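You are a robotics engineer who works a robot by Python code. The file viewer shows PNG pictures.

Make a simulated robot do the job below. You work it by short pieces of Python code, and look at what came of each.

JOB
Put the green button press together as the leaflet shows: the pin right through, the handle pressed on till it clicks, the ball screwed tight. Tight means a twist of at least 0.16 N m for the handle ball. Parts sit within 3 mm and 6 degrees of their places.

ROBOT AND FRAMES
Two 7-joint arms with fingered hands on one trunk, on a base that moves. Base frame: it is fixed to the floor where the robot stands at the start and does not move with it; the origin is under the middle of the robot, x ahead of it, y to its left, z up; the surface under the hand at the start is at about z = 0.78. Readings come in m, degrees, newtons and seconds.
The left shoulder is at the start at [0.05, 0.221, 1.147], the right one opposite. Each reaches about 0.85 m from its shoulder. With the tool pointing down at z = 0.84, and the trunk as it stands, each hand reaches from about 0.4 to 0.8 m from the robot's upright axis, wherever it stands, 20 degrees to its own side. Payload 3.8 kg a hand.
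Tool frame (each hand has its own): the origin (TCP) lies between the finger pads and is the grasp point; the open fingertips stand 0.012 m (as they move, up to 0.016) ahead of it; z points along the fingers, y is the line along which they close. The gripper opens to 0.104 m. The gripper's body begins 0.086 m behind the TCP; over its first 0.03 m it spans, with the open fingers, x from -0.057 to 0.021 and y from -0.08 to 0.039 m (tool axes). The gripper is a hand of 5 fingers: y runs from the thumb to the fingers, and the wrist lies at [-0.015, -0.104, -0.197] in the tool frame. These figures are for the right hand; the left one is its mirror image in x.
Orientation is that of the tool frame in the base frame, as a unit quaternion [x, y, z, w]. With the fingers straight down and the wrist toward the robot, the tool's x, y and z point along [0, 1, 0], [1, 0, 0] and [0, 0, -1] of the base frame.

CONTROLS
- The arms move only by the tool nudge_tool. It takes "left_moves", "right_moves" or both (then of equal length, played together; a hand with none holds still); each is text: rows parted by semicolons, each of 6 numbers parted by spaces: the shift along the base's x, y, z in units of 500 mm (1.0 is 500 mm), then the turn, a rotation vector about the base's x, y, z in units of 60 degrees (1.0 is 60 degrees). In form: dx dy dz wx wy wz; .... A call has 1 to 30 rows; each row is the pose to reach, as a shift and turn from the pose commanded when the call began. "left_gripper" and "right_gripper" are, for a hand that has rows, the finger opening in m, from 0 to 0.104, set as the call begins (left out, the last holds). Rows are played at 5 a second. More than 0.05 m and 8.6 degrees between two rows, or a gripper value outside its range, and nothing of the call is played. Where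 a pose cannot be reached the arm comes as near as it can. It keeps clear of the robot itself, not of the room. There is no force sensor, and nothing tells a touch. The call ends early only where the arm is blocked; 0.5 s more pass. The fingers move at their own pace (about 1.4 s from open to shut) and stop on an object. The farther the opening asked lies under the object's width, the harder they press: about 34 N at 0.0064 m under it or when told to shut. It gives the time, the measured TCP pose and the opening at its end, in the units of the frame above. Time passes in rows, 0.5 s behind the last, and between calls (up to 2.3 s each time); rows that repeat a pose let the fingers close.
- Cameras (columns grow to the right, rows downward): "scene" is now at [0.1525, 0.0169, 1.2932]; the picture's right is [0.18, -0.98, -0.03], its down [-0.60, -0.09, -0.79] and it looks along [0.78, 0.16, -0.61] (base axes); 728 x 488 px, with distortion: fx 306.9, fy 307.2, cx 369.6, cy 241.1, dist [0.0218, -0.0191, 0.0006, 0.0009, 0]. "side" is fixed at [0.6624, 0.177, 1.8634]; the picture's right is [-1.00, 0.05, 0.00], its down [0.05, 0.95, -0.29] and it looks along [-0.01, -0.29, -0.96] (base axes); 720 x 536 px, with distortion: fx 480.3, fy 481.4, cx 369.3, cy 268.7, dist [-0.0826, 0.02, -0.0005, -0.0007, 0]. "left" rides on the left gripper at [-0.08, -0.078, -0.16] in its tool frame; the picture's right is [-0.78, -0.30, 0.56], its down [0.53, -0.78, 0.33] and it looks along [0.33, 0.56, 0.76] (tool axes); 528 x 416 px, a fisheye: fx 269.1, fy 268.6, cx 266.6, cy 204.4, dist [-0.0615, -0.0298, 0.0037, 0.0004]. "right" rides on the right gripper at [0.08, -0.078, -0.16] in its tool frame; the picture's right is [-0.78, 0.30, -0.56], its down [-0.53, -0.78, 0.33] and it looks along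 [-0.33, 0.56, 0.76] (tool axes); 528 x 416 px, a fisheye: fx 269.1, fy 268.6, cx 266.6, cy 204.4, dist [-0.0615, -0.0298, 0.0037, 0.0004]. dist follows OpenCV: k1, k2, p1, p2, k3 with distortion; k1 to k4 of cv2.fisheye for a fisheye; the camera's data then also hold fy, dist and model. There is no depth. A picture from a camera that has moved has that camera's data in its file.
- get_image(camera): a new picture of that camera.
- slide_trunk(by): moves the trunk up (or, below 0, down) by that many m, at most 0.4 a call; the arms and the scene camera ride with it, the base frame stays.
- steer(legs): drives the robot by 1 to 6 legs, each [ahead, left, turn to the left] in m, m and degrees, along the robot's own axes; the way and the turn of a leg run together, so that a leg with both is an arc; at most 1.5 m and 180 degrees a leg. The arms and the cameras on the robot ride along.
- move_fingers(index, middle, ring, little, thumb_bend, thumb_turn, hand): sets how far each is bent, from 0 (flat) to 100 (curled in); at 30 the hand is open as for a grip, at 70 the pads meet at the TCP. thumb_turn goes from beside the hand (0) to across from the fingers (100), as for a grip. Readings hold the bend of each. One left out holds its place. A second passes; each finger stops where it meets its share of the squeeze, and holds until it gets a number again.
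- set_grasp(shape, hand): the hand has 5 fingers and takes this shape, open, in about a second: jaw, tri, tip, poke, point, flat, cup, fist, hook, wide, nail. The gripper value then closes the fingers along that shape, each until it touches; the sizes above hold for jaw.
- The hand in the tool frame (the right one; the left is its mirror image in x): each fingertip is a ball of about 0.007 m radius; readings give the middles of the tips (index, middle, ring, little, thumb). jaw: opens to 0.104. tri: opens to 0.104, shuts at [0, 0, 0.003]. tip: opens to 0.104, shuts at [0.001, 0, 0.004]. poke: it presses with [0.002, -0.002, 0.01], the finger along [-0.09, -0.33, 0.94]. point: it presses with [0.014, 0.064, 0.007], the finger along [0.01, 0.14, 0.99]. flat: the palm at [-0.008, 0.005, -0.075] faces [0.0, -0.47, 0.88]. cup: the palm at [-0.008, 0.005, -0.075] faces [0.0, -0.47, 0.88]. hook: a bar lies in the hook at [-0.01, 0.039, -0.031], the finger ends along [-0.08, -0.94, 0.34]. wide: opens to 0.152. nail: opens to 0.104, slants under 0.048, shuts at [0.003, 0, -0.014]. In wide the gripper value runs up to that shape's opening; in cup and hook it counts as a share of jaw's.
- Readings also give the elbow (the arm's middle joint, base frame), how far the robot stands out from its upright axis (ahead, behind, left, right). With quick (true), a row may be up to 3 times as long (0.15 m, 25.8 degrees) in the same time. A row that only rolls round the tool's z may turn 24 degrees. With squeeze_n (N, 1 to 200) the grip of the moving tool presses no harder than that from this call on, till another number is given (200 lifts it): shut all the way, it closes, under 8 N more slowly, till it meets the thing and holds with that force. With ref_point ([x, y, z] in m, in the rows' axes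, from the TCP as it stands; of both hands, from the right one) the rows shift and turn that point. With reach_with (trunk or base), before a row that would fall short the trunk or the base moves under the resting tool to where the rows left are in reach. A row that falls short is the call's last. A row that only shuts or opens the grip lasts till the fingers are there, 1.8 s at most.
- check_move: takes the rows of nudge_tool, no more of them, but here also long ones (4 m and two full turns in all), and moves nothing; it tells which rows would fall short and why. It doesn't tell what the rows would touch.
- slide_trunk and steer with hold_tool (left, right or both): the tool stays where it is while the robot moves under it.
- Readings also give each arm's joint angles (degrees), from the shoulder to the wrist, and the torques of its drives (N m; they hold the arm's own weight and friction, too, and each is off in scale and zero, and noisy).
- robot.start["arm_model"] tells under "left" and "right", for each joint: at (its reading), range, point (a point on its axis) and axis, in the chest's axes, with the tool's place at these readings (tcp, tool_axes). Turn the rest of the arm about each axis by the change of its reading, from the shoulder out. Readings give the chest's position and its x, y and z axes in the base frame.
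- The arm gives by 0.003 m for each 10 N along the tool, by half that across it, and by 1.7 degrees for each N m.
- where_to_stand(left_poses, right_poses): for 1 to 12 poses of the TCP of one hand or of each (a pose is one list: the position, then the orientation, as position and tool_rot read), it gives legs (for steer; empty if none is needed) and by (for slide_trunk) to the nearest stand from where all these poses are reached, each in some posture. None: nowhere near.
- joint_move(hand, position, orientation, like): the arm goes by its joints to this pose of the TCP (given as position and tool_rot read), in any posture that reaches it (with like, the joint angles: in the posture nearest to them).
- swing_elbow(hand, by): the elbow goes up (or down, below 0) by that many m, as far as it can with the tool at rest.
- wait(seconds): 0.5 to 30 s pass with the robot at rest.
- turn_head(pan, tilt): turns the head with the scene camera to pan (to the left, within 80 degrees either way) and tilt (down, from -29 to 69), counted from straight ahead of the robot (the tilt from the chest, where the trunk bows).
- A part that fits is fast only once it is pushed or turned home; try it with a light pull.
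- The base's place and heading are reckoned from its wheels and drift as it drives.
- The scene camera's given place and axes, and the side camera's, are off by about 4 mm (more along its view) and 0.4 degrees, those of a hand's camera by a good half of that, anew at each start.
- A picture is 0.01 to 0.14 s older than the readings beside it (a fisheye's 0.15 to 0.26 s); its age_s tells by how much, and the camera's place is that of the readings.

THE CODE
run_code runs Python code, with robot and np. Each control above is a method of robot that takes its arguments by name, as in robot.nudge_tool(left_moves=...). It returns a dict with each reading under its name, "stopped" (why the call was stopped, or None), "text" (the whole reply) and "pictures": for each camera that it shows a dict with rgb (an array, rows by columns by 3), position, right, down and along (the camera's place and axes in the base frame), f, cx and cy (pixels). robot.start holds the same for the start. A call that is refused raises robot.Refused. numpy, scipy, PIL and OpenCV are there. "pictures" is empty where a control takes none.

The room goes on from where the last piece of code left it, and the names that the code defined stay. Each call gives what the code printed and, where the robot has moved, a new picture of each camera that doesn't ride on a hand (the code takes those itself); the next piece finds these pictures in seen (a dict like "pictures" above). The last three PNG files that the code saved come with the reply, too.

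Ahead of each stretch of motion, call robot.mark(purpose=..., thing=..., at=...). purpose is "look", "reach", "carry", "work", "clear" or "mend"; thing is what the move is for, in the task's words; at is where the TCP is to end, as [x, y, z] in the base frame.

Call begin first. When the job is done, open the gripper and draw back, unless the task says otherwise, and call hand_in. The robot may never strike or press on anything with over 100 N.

Request:
begin()

```text
The code runs in /workdir/runs/start0.
time_s: 0.0
left_position: [0.4485, 0.2353, 1.1323]
left_tool_rot: [0.707, 0.707, 0.0, 0.001]
left_gripper_width: 0.1036
left_shape: jaw
left_bend: [30.0, 30.0, 30.0, 30.0, 30.0, 97.0]
left_fingertips: [[-0.0058, 0.0572, 0.0022], [0.0108, 0.0585, 0.0039], [0.0278, 0.0599, 0.0], [0.0437, 0.0564, -0.0188], [0.0001, -0.0587, 0.0019]]
left_joint angles: [71.5, 51.4, -22.7, 123.6, 64.6, -115.2, 44.4]
left_joint torques: [12.72, 2.71, 4.97, 0.11, -0.45, 0.7, 0.1]
left_elbow: [0.2367, 0.4416, 1.0863]
right_position: [0.43, -0.1584, 1.1715]
right_tool_rot: [0.707, 0.707, 0.0, 0.0]
right_gripper_width: 0.1035
right_shape: jaw
right_bend: [30.0, 30.0, 30.0, 30.0, 30.0, 97.0]
right_fingertips: [[0.0063, 0.058, 0.0031], [-0.0112, 0.0589, 0.0037], [-0.0277, 0.0593, -0.0002], [-0.0434, 0.0569, -0.0191], [-0.0003, -0.0597, 0.0016]]
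right_joint angles: [96.3, 46.9, -44.7, 121.2, -105.7, 114.9, -119.5]
right_joint torques: [7.75, 0.55, 8.38, -2.23, -0.47, -0.18, 0.08]
right_elbow: [0.2653, -0.4182, 1.1642]
trunk travel left (down, up): [-0.225, 0.231]
robot x, y, heading: [0.0023, 0.0005, -0.2]
stands out: [0.524, 0.317, 0.522, 0.497]
chest position: [0.011, -0.0002, 1.1519]
chest axes: [[0.99, 0.0, -0.1411], [0.0, 1.0, 0.0], [0.1411, 0.0, 0.99]]
head pan, tilt: [10.6, 29.7]
at 0 s; pictures: scene, side
```

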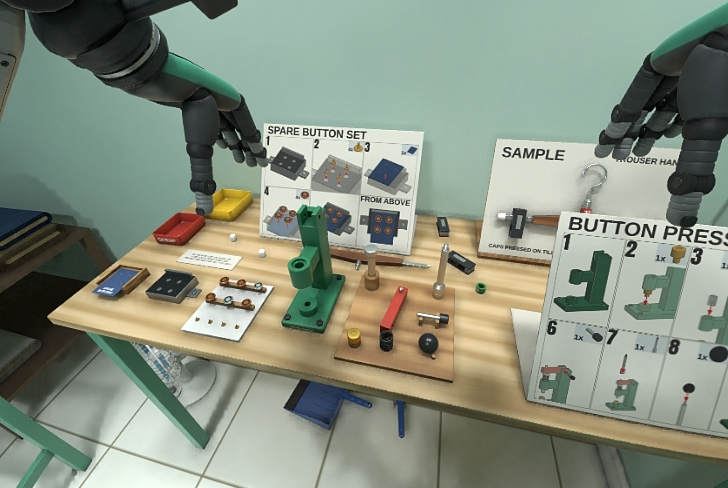

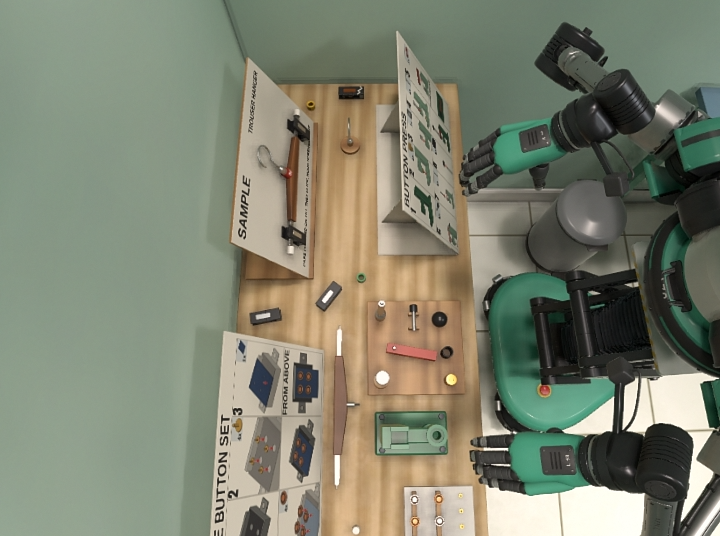

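```python
import os, json, cv2
from PIL import Image
print(os.getcwd(), os.listdir('.'))
print(robot.start.keys())
for k,v in robot.start.items():
    if k not in('pictures','text'): print(k, v)
for c,p in robot.start['pictures'].items():
    print(c,{k:(v if k!='rgb' else v.shape) for k,v in p.items()})
def crop(p,x0,y0,x1,y1,s,name):
    im=Image.fromarray(p['rgb'] if isinstance(p,dict) else p).crop((x0,y0,x1,y1)).resize((int((x1-x0)*s),int((y1-y0)*s)),Image.LANCZOS)
    im.save(name)
P0=robot.start['pictures']
crop(P0['scene'],260,190,500,400,5,'a.png')
crop(P0['side'],340,280,490,470,6,'b.png')
crop(P0['scene'],510,200,728,440,5,'c.png')
```

```text
/workdir/runs/start0 ['now.json', '.link', '.new', '.mark', '.shown', 'printed.txt', 'pics']
dict_keys(['stopped', 'text', 'time_s', 'left_position', 'left_tool_rot', 'left_gripper_width', 'left_shape', 'left_bend', 'left_fingertips', 'left_joint angles', 'left_joint torques', 'left_elbow', 'right_position', 'right_tool_rot', 'right_gripper_width', 'right_shape', 'right_bend', 'right_fingertips', 'right_joint angles', 'right_joint torques', 'right_elbow', 'trunk travel left (down, up)', 'robot x, y, heading', 'stands out', 'chest position', 'chest axes', 'head pan, tilt', 'pictures', 'arm_model'])
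stopped None
time_s 0.0
left_position [0.4485, 0.2353, 1.1323]
left_tool_rot [0.707, 0.707, 0.0, 0.001]
left_gripper_width 0.1036
left_shape jaw
left_bend [30.0, 30.0, 30.0, 30.0, 30.0, 97.0]
left_fingertips [[-0.0058, 0.0572, 0.0022], [0.0108, 0.0585, 0.0039], [0.0278, 0.0599, 0.0], [0.0437, 0.0564, -0.0188], [0.0001, -0.0587, 0.0019]]
left_joint angles [71.5, 51.4, -22.7, 123.6, 64.6, -115.2, 44.4]
left_joint torques [12.72, 2.71, 4.97, 0.11, -0.45, 0.7, 0.1]
left_elbow [0.2367, 0.4416, 1.0863]
right_position [0.43, -0.1584, 1.1715]
right_tool_rot [0.707, 0.707, 0.0, 0.0]
right_gripper_width 0.1035
right_shape jaw
right_bend [30.0, 30.0, 30.0, 30.0, 30.0, 97.0]
right_fingertips [[0.0063, 0.058, 0.0031], [-0.0112, 0.0589, 0.0037], [-0.0277, 0.0593, -0.0002], [-0.0434, 0.0569, -0.0191], [-0.0003, -0.0597, 0.0016]]
right_joint angles [96.3, 46.9, -44.7, 121.2, -105.7, 114.9, -119.5]
right_joint torques [7.75, 0.55, 8.38, -2.23, -0.47, -0.18, 0.08]
right_elbow [0.2653, -0.4182, 1.1642]
trunk travel left (down, up) [-0.225, 0.231]
robot x, y, heading [0.0023, 0.0005, -0.2]
stands out [0.524, 0.317, 0.522, 0.497]
chest position [0.011, -0.0002, 1.1519]
chest axes [[0.99, 0.0, -0.1411], [0.0, 1.0, 0.0], [0.1411, 0.0, 0.99]]
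head pan, tilt [10.6, 29.7]
arm_model {'left': {'at': [71.48, 51.44, -22.72, 123.63, 64.63, -115.17, 44.42], 'range': [[-66.0, 170.0], [-23.0, 147.0], [-147.0, 147.0], [2.0, 144.0], [-164.0, 164.0], [-115.0, 115.0], [-172.0, 172.0]], 'point': [[0.0397, 0.1521, 0.0002], [0.0397, 0.2211, 0.0002], [0.0915, 0.2896, -0.0171], [0.2294, 0.4423, -0.0345], [0.2697, 0.3911, 0.0529], [0.3043, 0.2498, 0.222], [0.3432, 0.2498, 0.1832]], 'axis': [[0.0, -1.0, 0.0], [0.3174, 0.0, 0.9483], [-0.591, -0.782, 0.1978], [0.5614, -0.5749, -0.5953], [-0.155, 0.6335, -0.758], [-0.494, -0.7142, -0.4959], [-0.7084, -0.0001, 0.7058]], 'slides': [False, False, False, False, False, False, False], 'tcp': [0.4355, 0.2349, 0.0415], 'tool_axes': [[0.0, 1.0, 0.0001], [0.99, 0.0, 0.141], [0.141, 0.0001, -0.99]]}, 'right': {'at': [96.33, 46.9, -44.65, 121.23, -105.65, 114.92, -119.51], 'range': [[-66.0, 170.0], [-23.0, 147.0], [-147.0, 147.0], [2.0, 144.0], [-164.0, 164.0], [-115.0, 115.0], [-172.0, 172.0]], 'point': [[0.0397, -0.1521, 0.0002], [0.0397, -0.2211, 0.0002], [0.0992, -0.2851, 0.0068], [0.2508, -0.4201, 0.0448], [0.2763, -0.3484, 0.1229], [0.2801, -0.1724, 0.2598], [0.319, -0.1724, 0.221]], 'axis': [[0.0, -1.0, 0.0], [0.1104, 0.0, -0.9939], [0.6791, -0.7302, 0.0754], [-0.5938, -0.4861, 0.6411], [0.0168, 0.7892, 0.6139], [-0.6143, 0.4925, -0.6164], [0.7083, 0.0001, -0.7059]], 'slides': [False, False, False, False, False, False, False], 'tcp': [0.4112, -0.1574, 0.0792], 'tool_axes': [[-0.0001, 1.0, 0.0001], [0.99, 0.0, 0.1409], [0.1409, 0.0001, -0.99]]}}
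scene {'position': array([0.1525, 0.0169, 1.2932]), 'right': array([ 0.1823, -0.9829, -0.0259]), 'down': array([-0.6047, -0.0912, -0.7912]), 'along': array([ 0.7753,  0.1599, -0.611 ]), 'f': 306.9, 'cx': 369.6, 'cy': 241.1, 'fy': 307.2, 'dist': array([ 0.0218, -0.0191,  0.0006,  0.0009,  0.    ]), 'model': 'radial', 'age_s': 0.13, 'rgb': (488, 728, 3)}
right {'position': array([ 0.3523, -0.0767,  1.3315]), 'right': array([ 0.2974, -0.7754,  0.5569]), 'down': array([-0.776 , -0.5362, -0.3321]), 'along': array([ 0.5562, -0.3335, -0.7613]), 'f': 269.1, 'cx': 266.6, 'cy': 204.4, 'fy': 268.6, 'dist': array([-0.0615, -0.0298,  0.0037,  0.0004]), 'model': 'fisheye', 'age_s': 0.154, 'rgb': (416, 528, 3)}
left {'position': array([0.3692, 0.1542, 1.2937]), 'right': array([-0.2964, -0.7759, -0.5569]), 'down': array([-0.7767,  0.5352, -0.3323]), 'along': array([ 0.5559,  0.334 , -0.7612]), 'f': 269.1, 'cx': 266.6, 'cy': 204.4, 'fy': 268.6, 'dist': array([-0.0615, -0.0298,  0.0037,  0.0004]), 'model': 'fisheye', 'age_s': 0.178, 'rgb': (416, 528, 3)}
side {'position': array([0.6624, 0.177 , 1.8634]), 'right': array([-0.9988,  0.0492,  0.    ]), 'down': array([ 0.0471,  0.955 , -0.2928]), 'along': array([-0.0144, -0.2925, -0.9562]), 'f': 480.3, 'cx': 369.3, 'cy': 268.7, 'fy': 481.4, 'dist': array([-0.0826,  0.02  , -0.0005, -0.0007,  0.    ]), 'model': 'radial', 'age_s': 0.13, 'rgb': (536, 720, 3)}
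at 0 s; pictures: a.png, b.png, c.png
```

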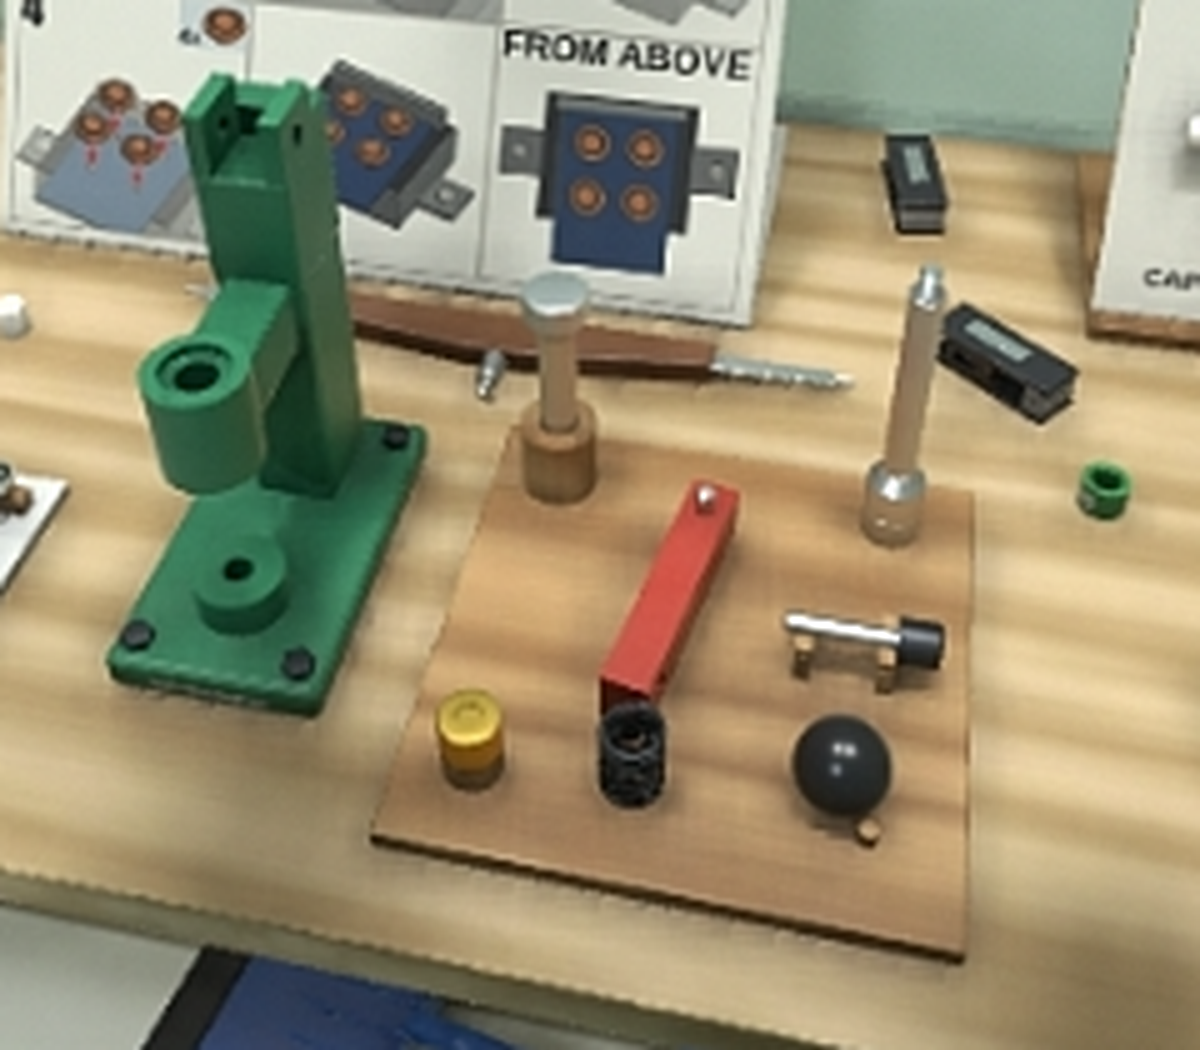

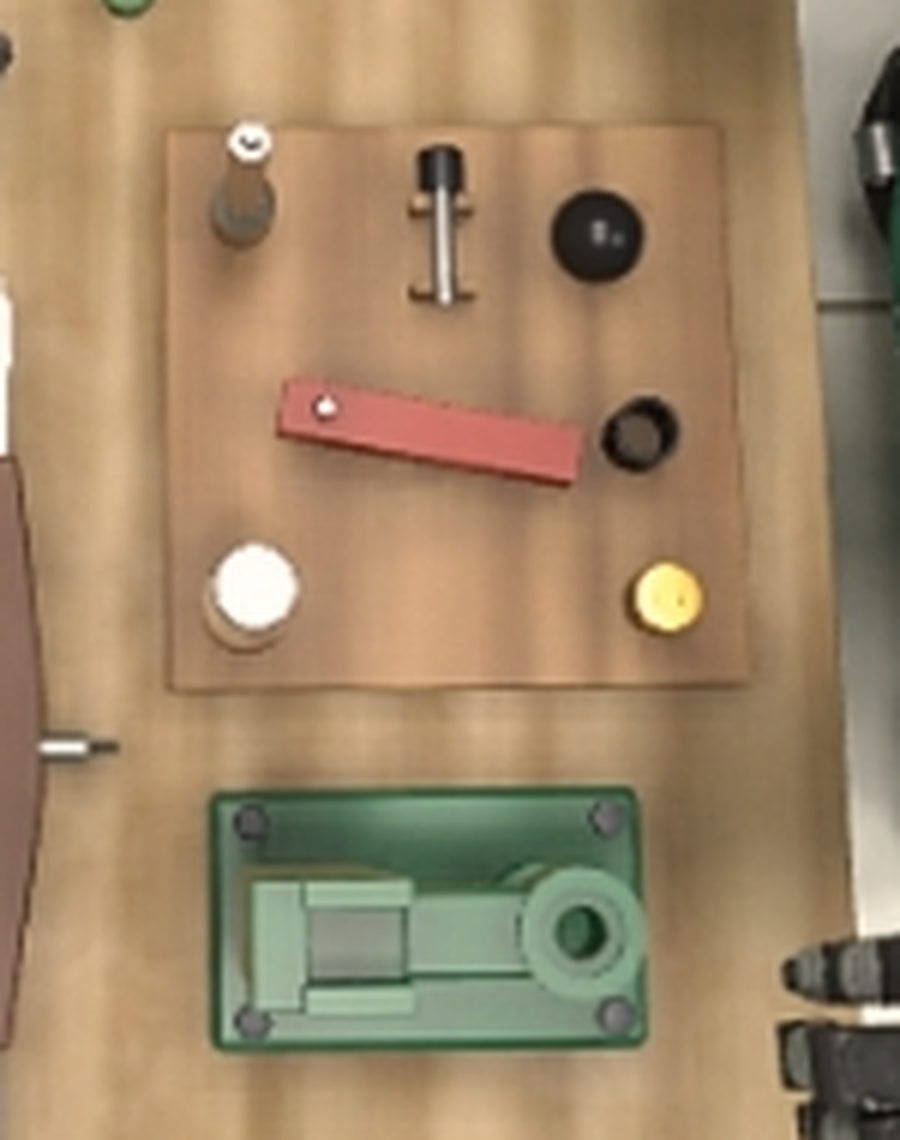

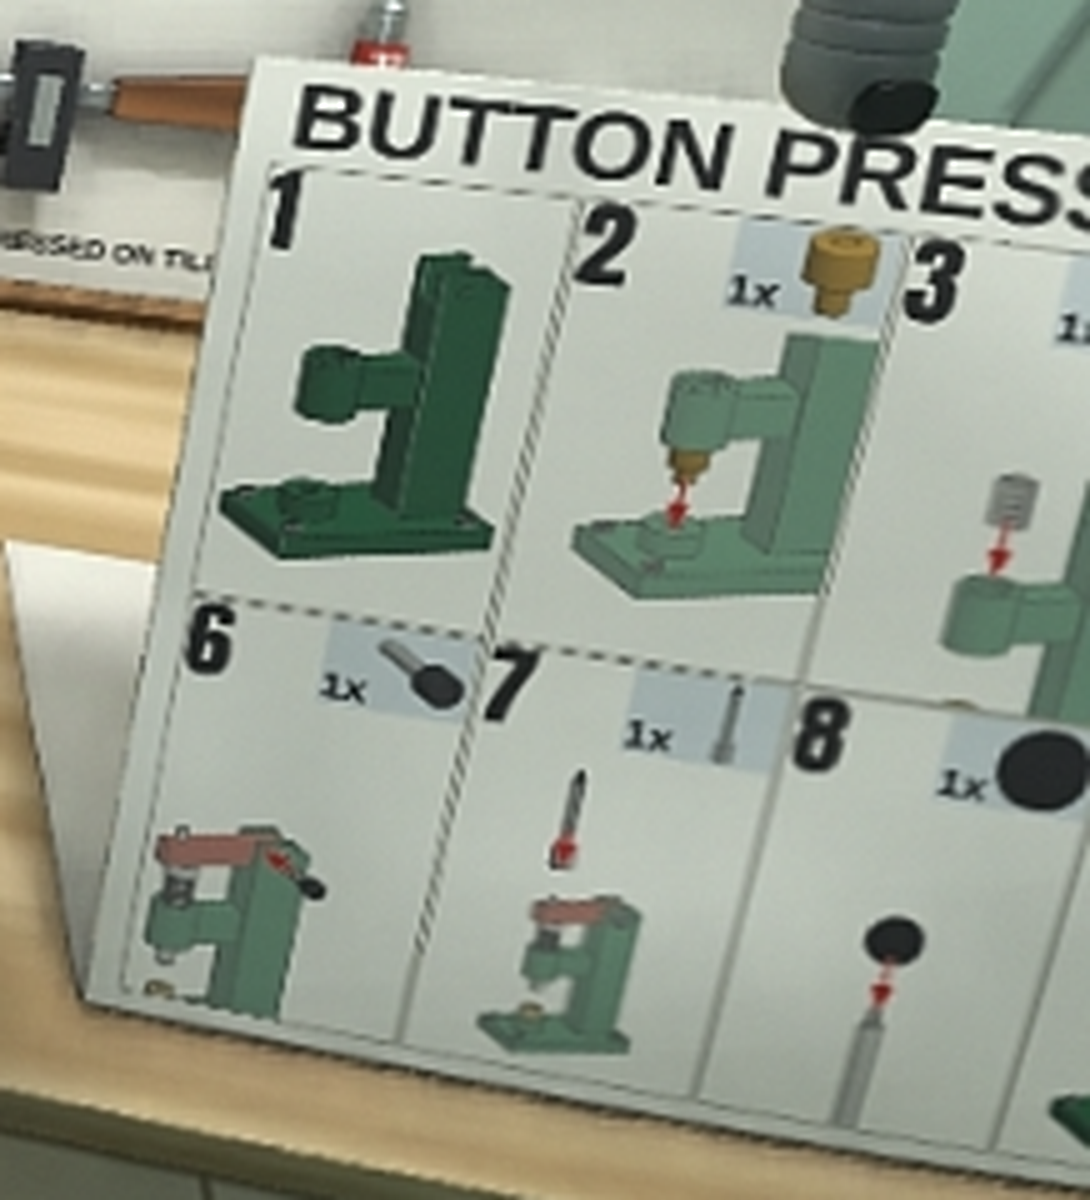

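```python
crop(P0['right'],0,0,528,416,2.5,'a.png')
crop(P0['left'],0,0,528,416,2.5,'b.png')
crop(P0['side'],380,20,480,270,5,'c.png')
```

```text
at 0 s; pictures: a.png, b.png, c.png
```

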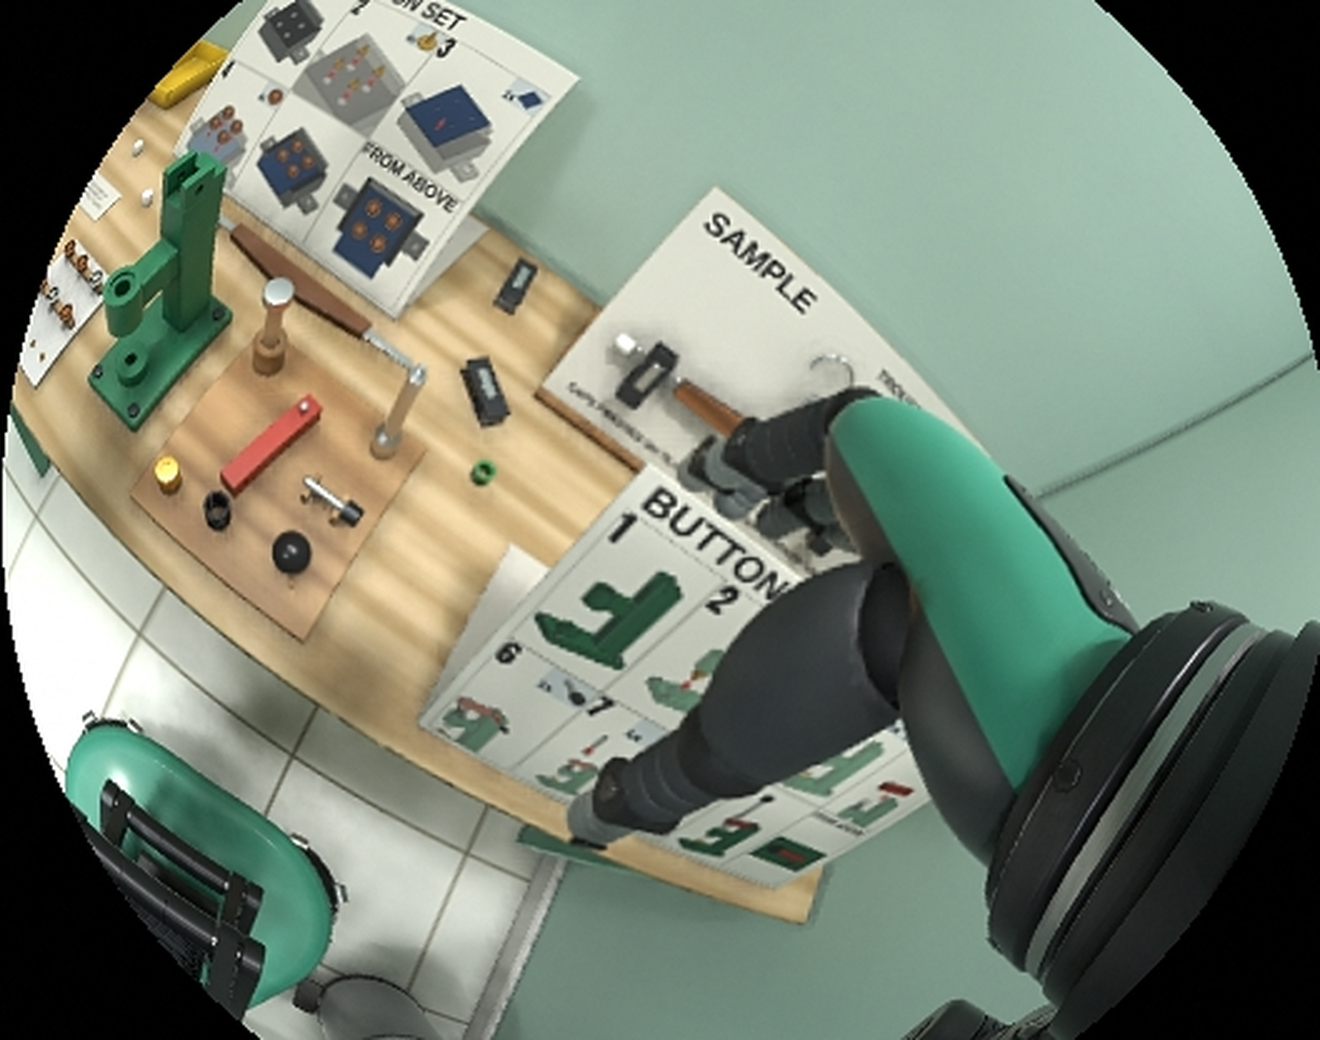

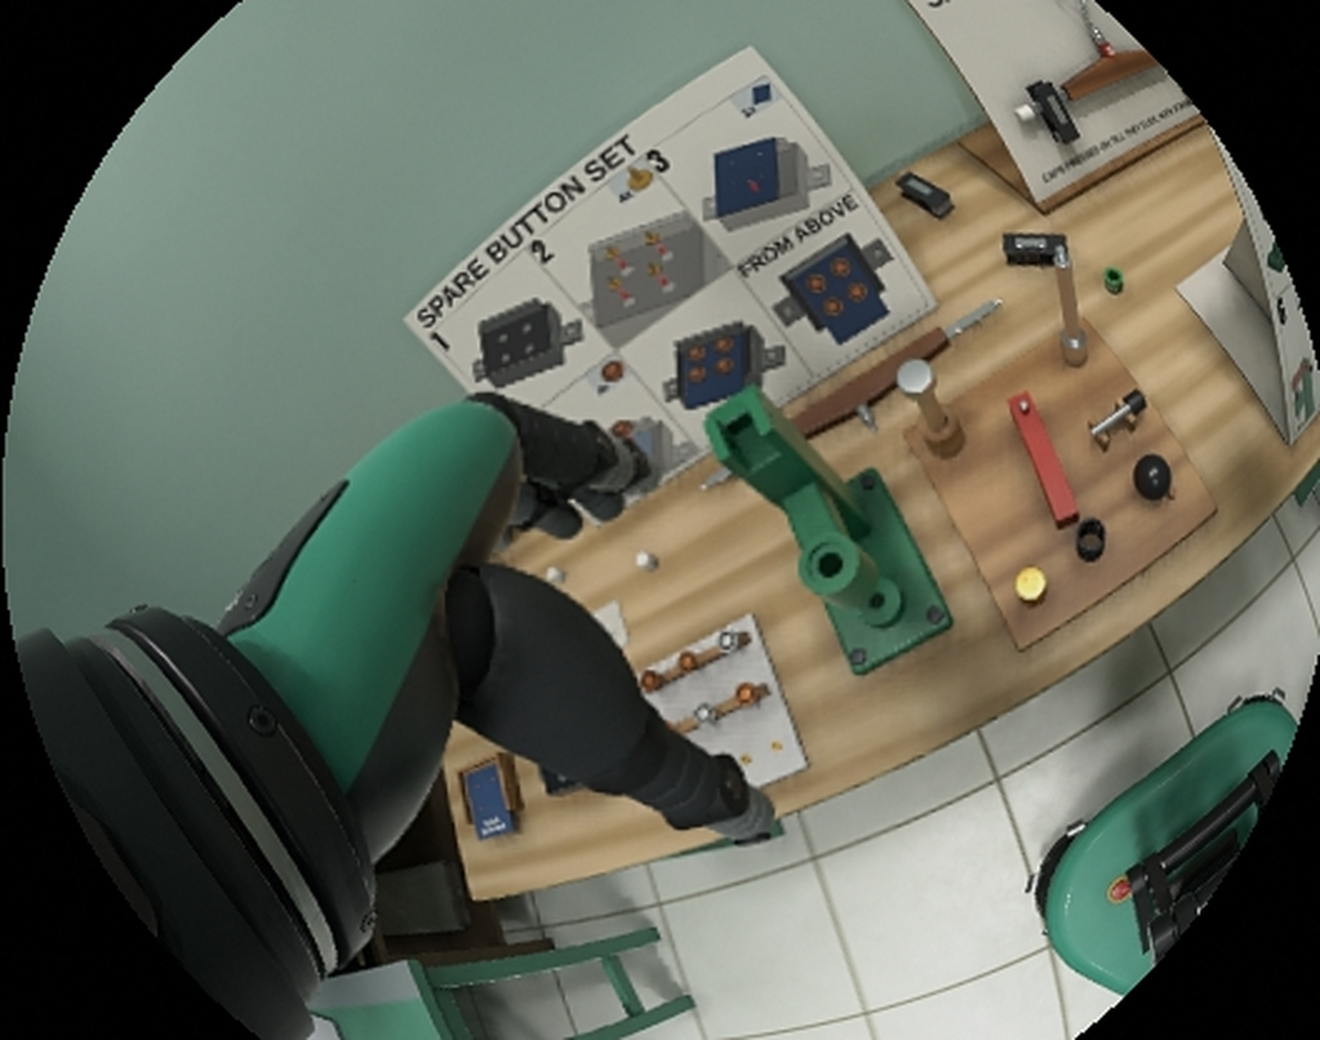

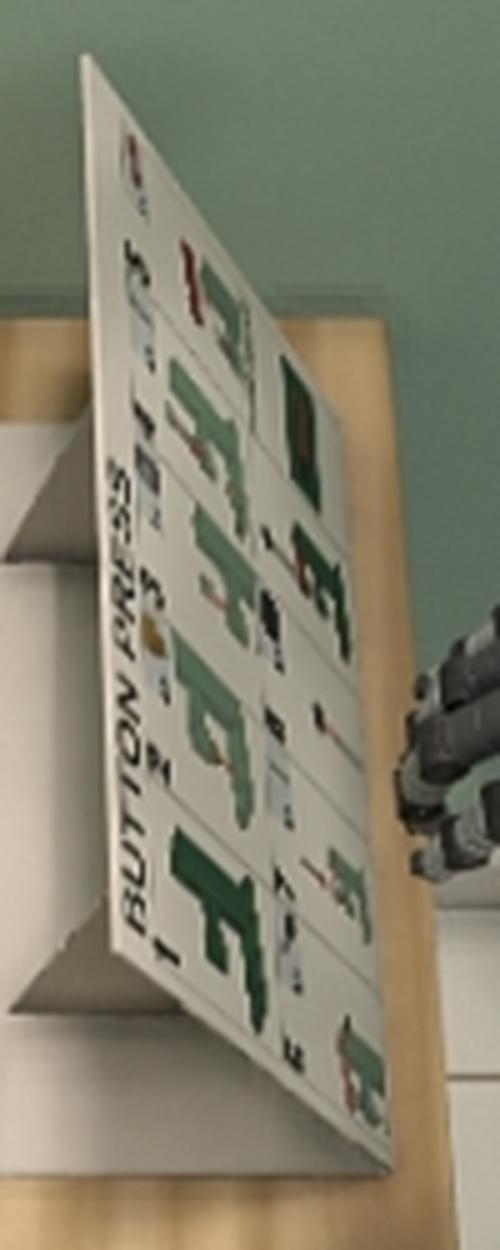

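```python
robot.mark(purpose="look", thing="leaflet", at=[0.43,-0.1584,1.1715])
r=robot.turn_head(pan=-18, tilt=32)
print(r['text'])
S1=robot.get_image(camera='scene')['pictures']['scene']
crop(S1,340,170,728,488,3.5,'a.png')
```

```text
time_s: 1.3
left_position: [0.4485, 0.2353, 1.1323]
left_tool_rot: [0.707, 0.707, 0.0, 0.001]
left_gripper_width: 0.1036
left_shape: jaw
left_bend: [30.0, 30.0, 30.0, 30.0, 30.0, 97.0]
left_fingertips: [[-0.0058, 0.0572, 0.0022], [0.0108, 0.0585, 0.0039], [0.0278, 0.0599, 0.0], [0.0437, 0.0564, -0.0188], [0.0001, -0.0587, 0.0019]]
left_joint angles: [71.5, 51.4, -22.7, 123.6, 64.6, -115.2, 44.4]
left_joint torques: [12.7, 2.74, 5.0, 0.11, -0.45, 0.73, 0.1]
left_elbow: [0.2367, 0.4416, 1.0863]
right_position: [0.43, -0.1584, 1.1715]
right_tool_rot: [0.707, 0.707, 0.0, 0.0]
right_gripper_width: 0.1035
right_shape: jaw
right_bend: [30.0, 30.0, 30.0, 30.0, 30.0, 97.0]
right_fingertips: [[0.0063, 0.058, 0.0031], [-0.0112, 0.0589, 0.0037], [-0.0277, 0.0593, -0.0002], [-0.0434, 0.0569, -0.0191], [-0.0003, -0.0597, 0.0016]]
right_joint angles: [96.3, 46.9, -44.7, 121.2, -105.7, 114.9, -119.5]
right_joint torques: [8.27, 0.5, 8.25, -2.5, -0.45, -0.24, -0.02]
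right_elbow: [0.2653, -0.4182, 1.1642]
trunk travel left (down, up): [-0.225, 0.231]
robot x, y, heading: [0.0023, 0.0005, -0.2]
stands out: [0.524, 0.317, 0.522, 0.497]
chest position: [0.011, -0.0002, 1.1519]
chest axes: [[0.99, 0.0, -0.141], [0.0, 1.0, 0.0], [0.141, 0.0, 0.99]]
head pan, tilt: [-17.9, 32.0]
at 1 s; pictures: scene, side, a.png
```

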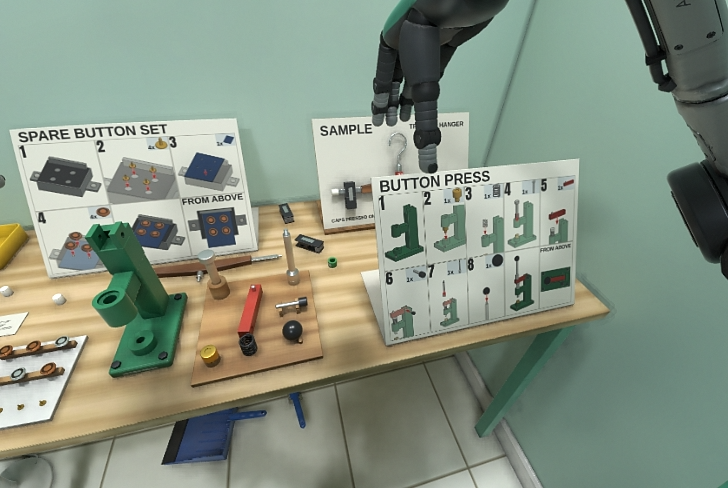

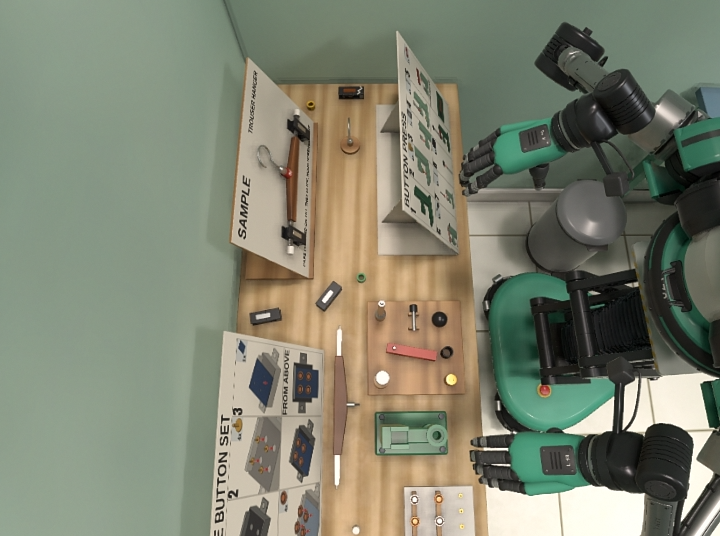

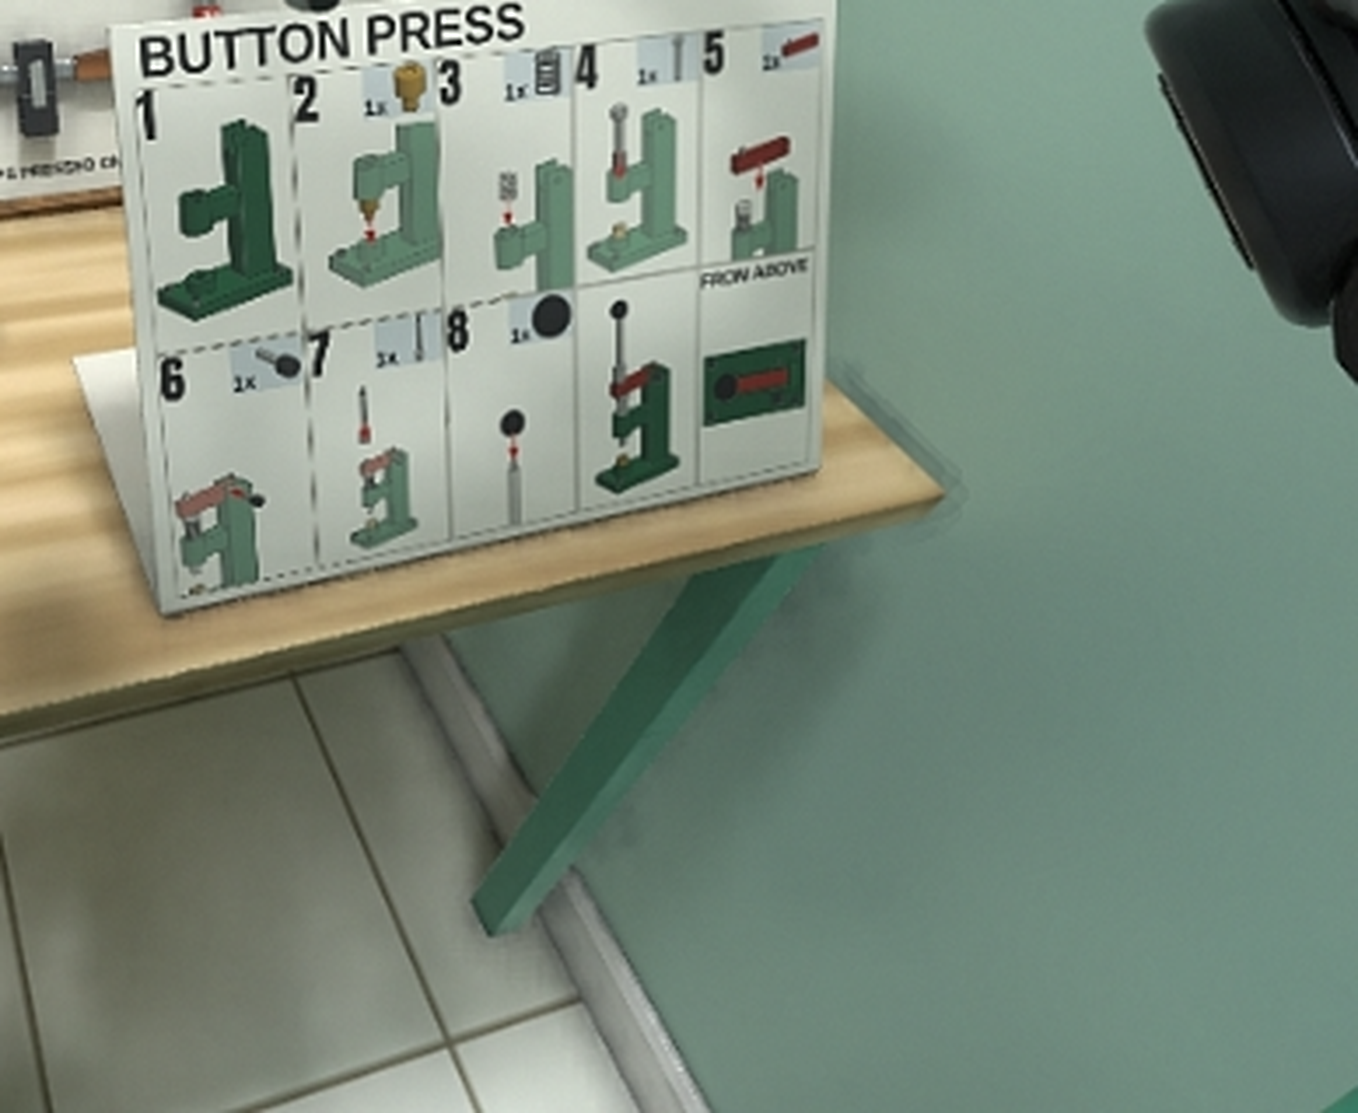

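```python
def shot(cam,n=1):
    ps=[robot.get_image(camera=cam)['pictures'][cam] for i in range(n)]
    p=dict(ps[-1]); p['rgb']=np.mean([q['rgb'].astype(float) for q in ps],0).round().astype(np.uint8)
    return p
S1=shot('scene',4); D1=shot('side',4)
crop(S1,460,170,590,260,10,'a.png')
crop(S1,380,245,590,350,7,'b.png')
crop(S1,80,210,340,400,5.5,'c.png')
```

```text
at 1 s; pictures: a.png, b.png, c.png
```

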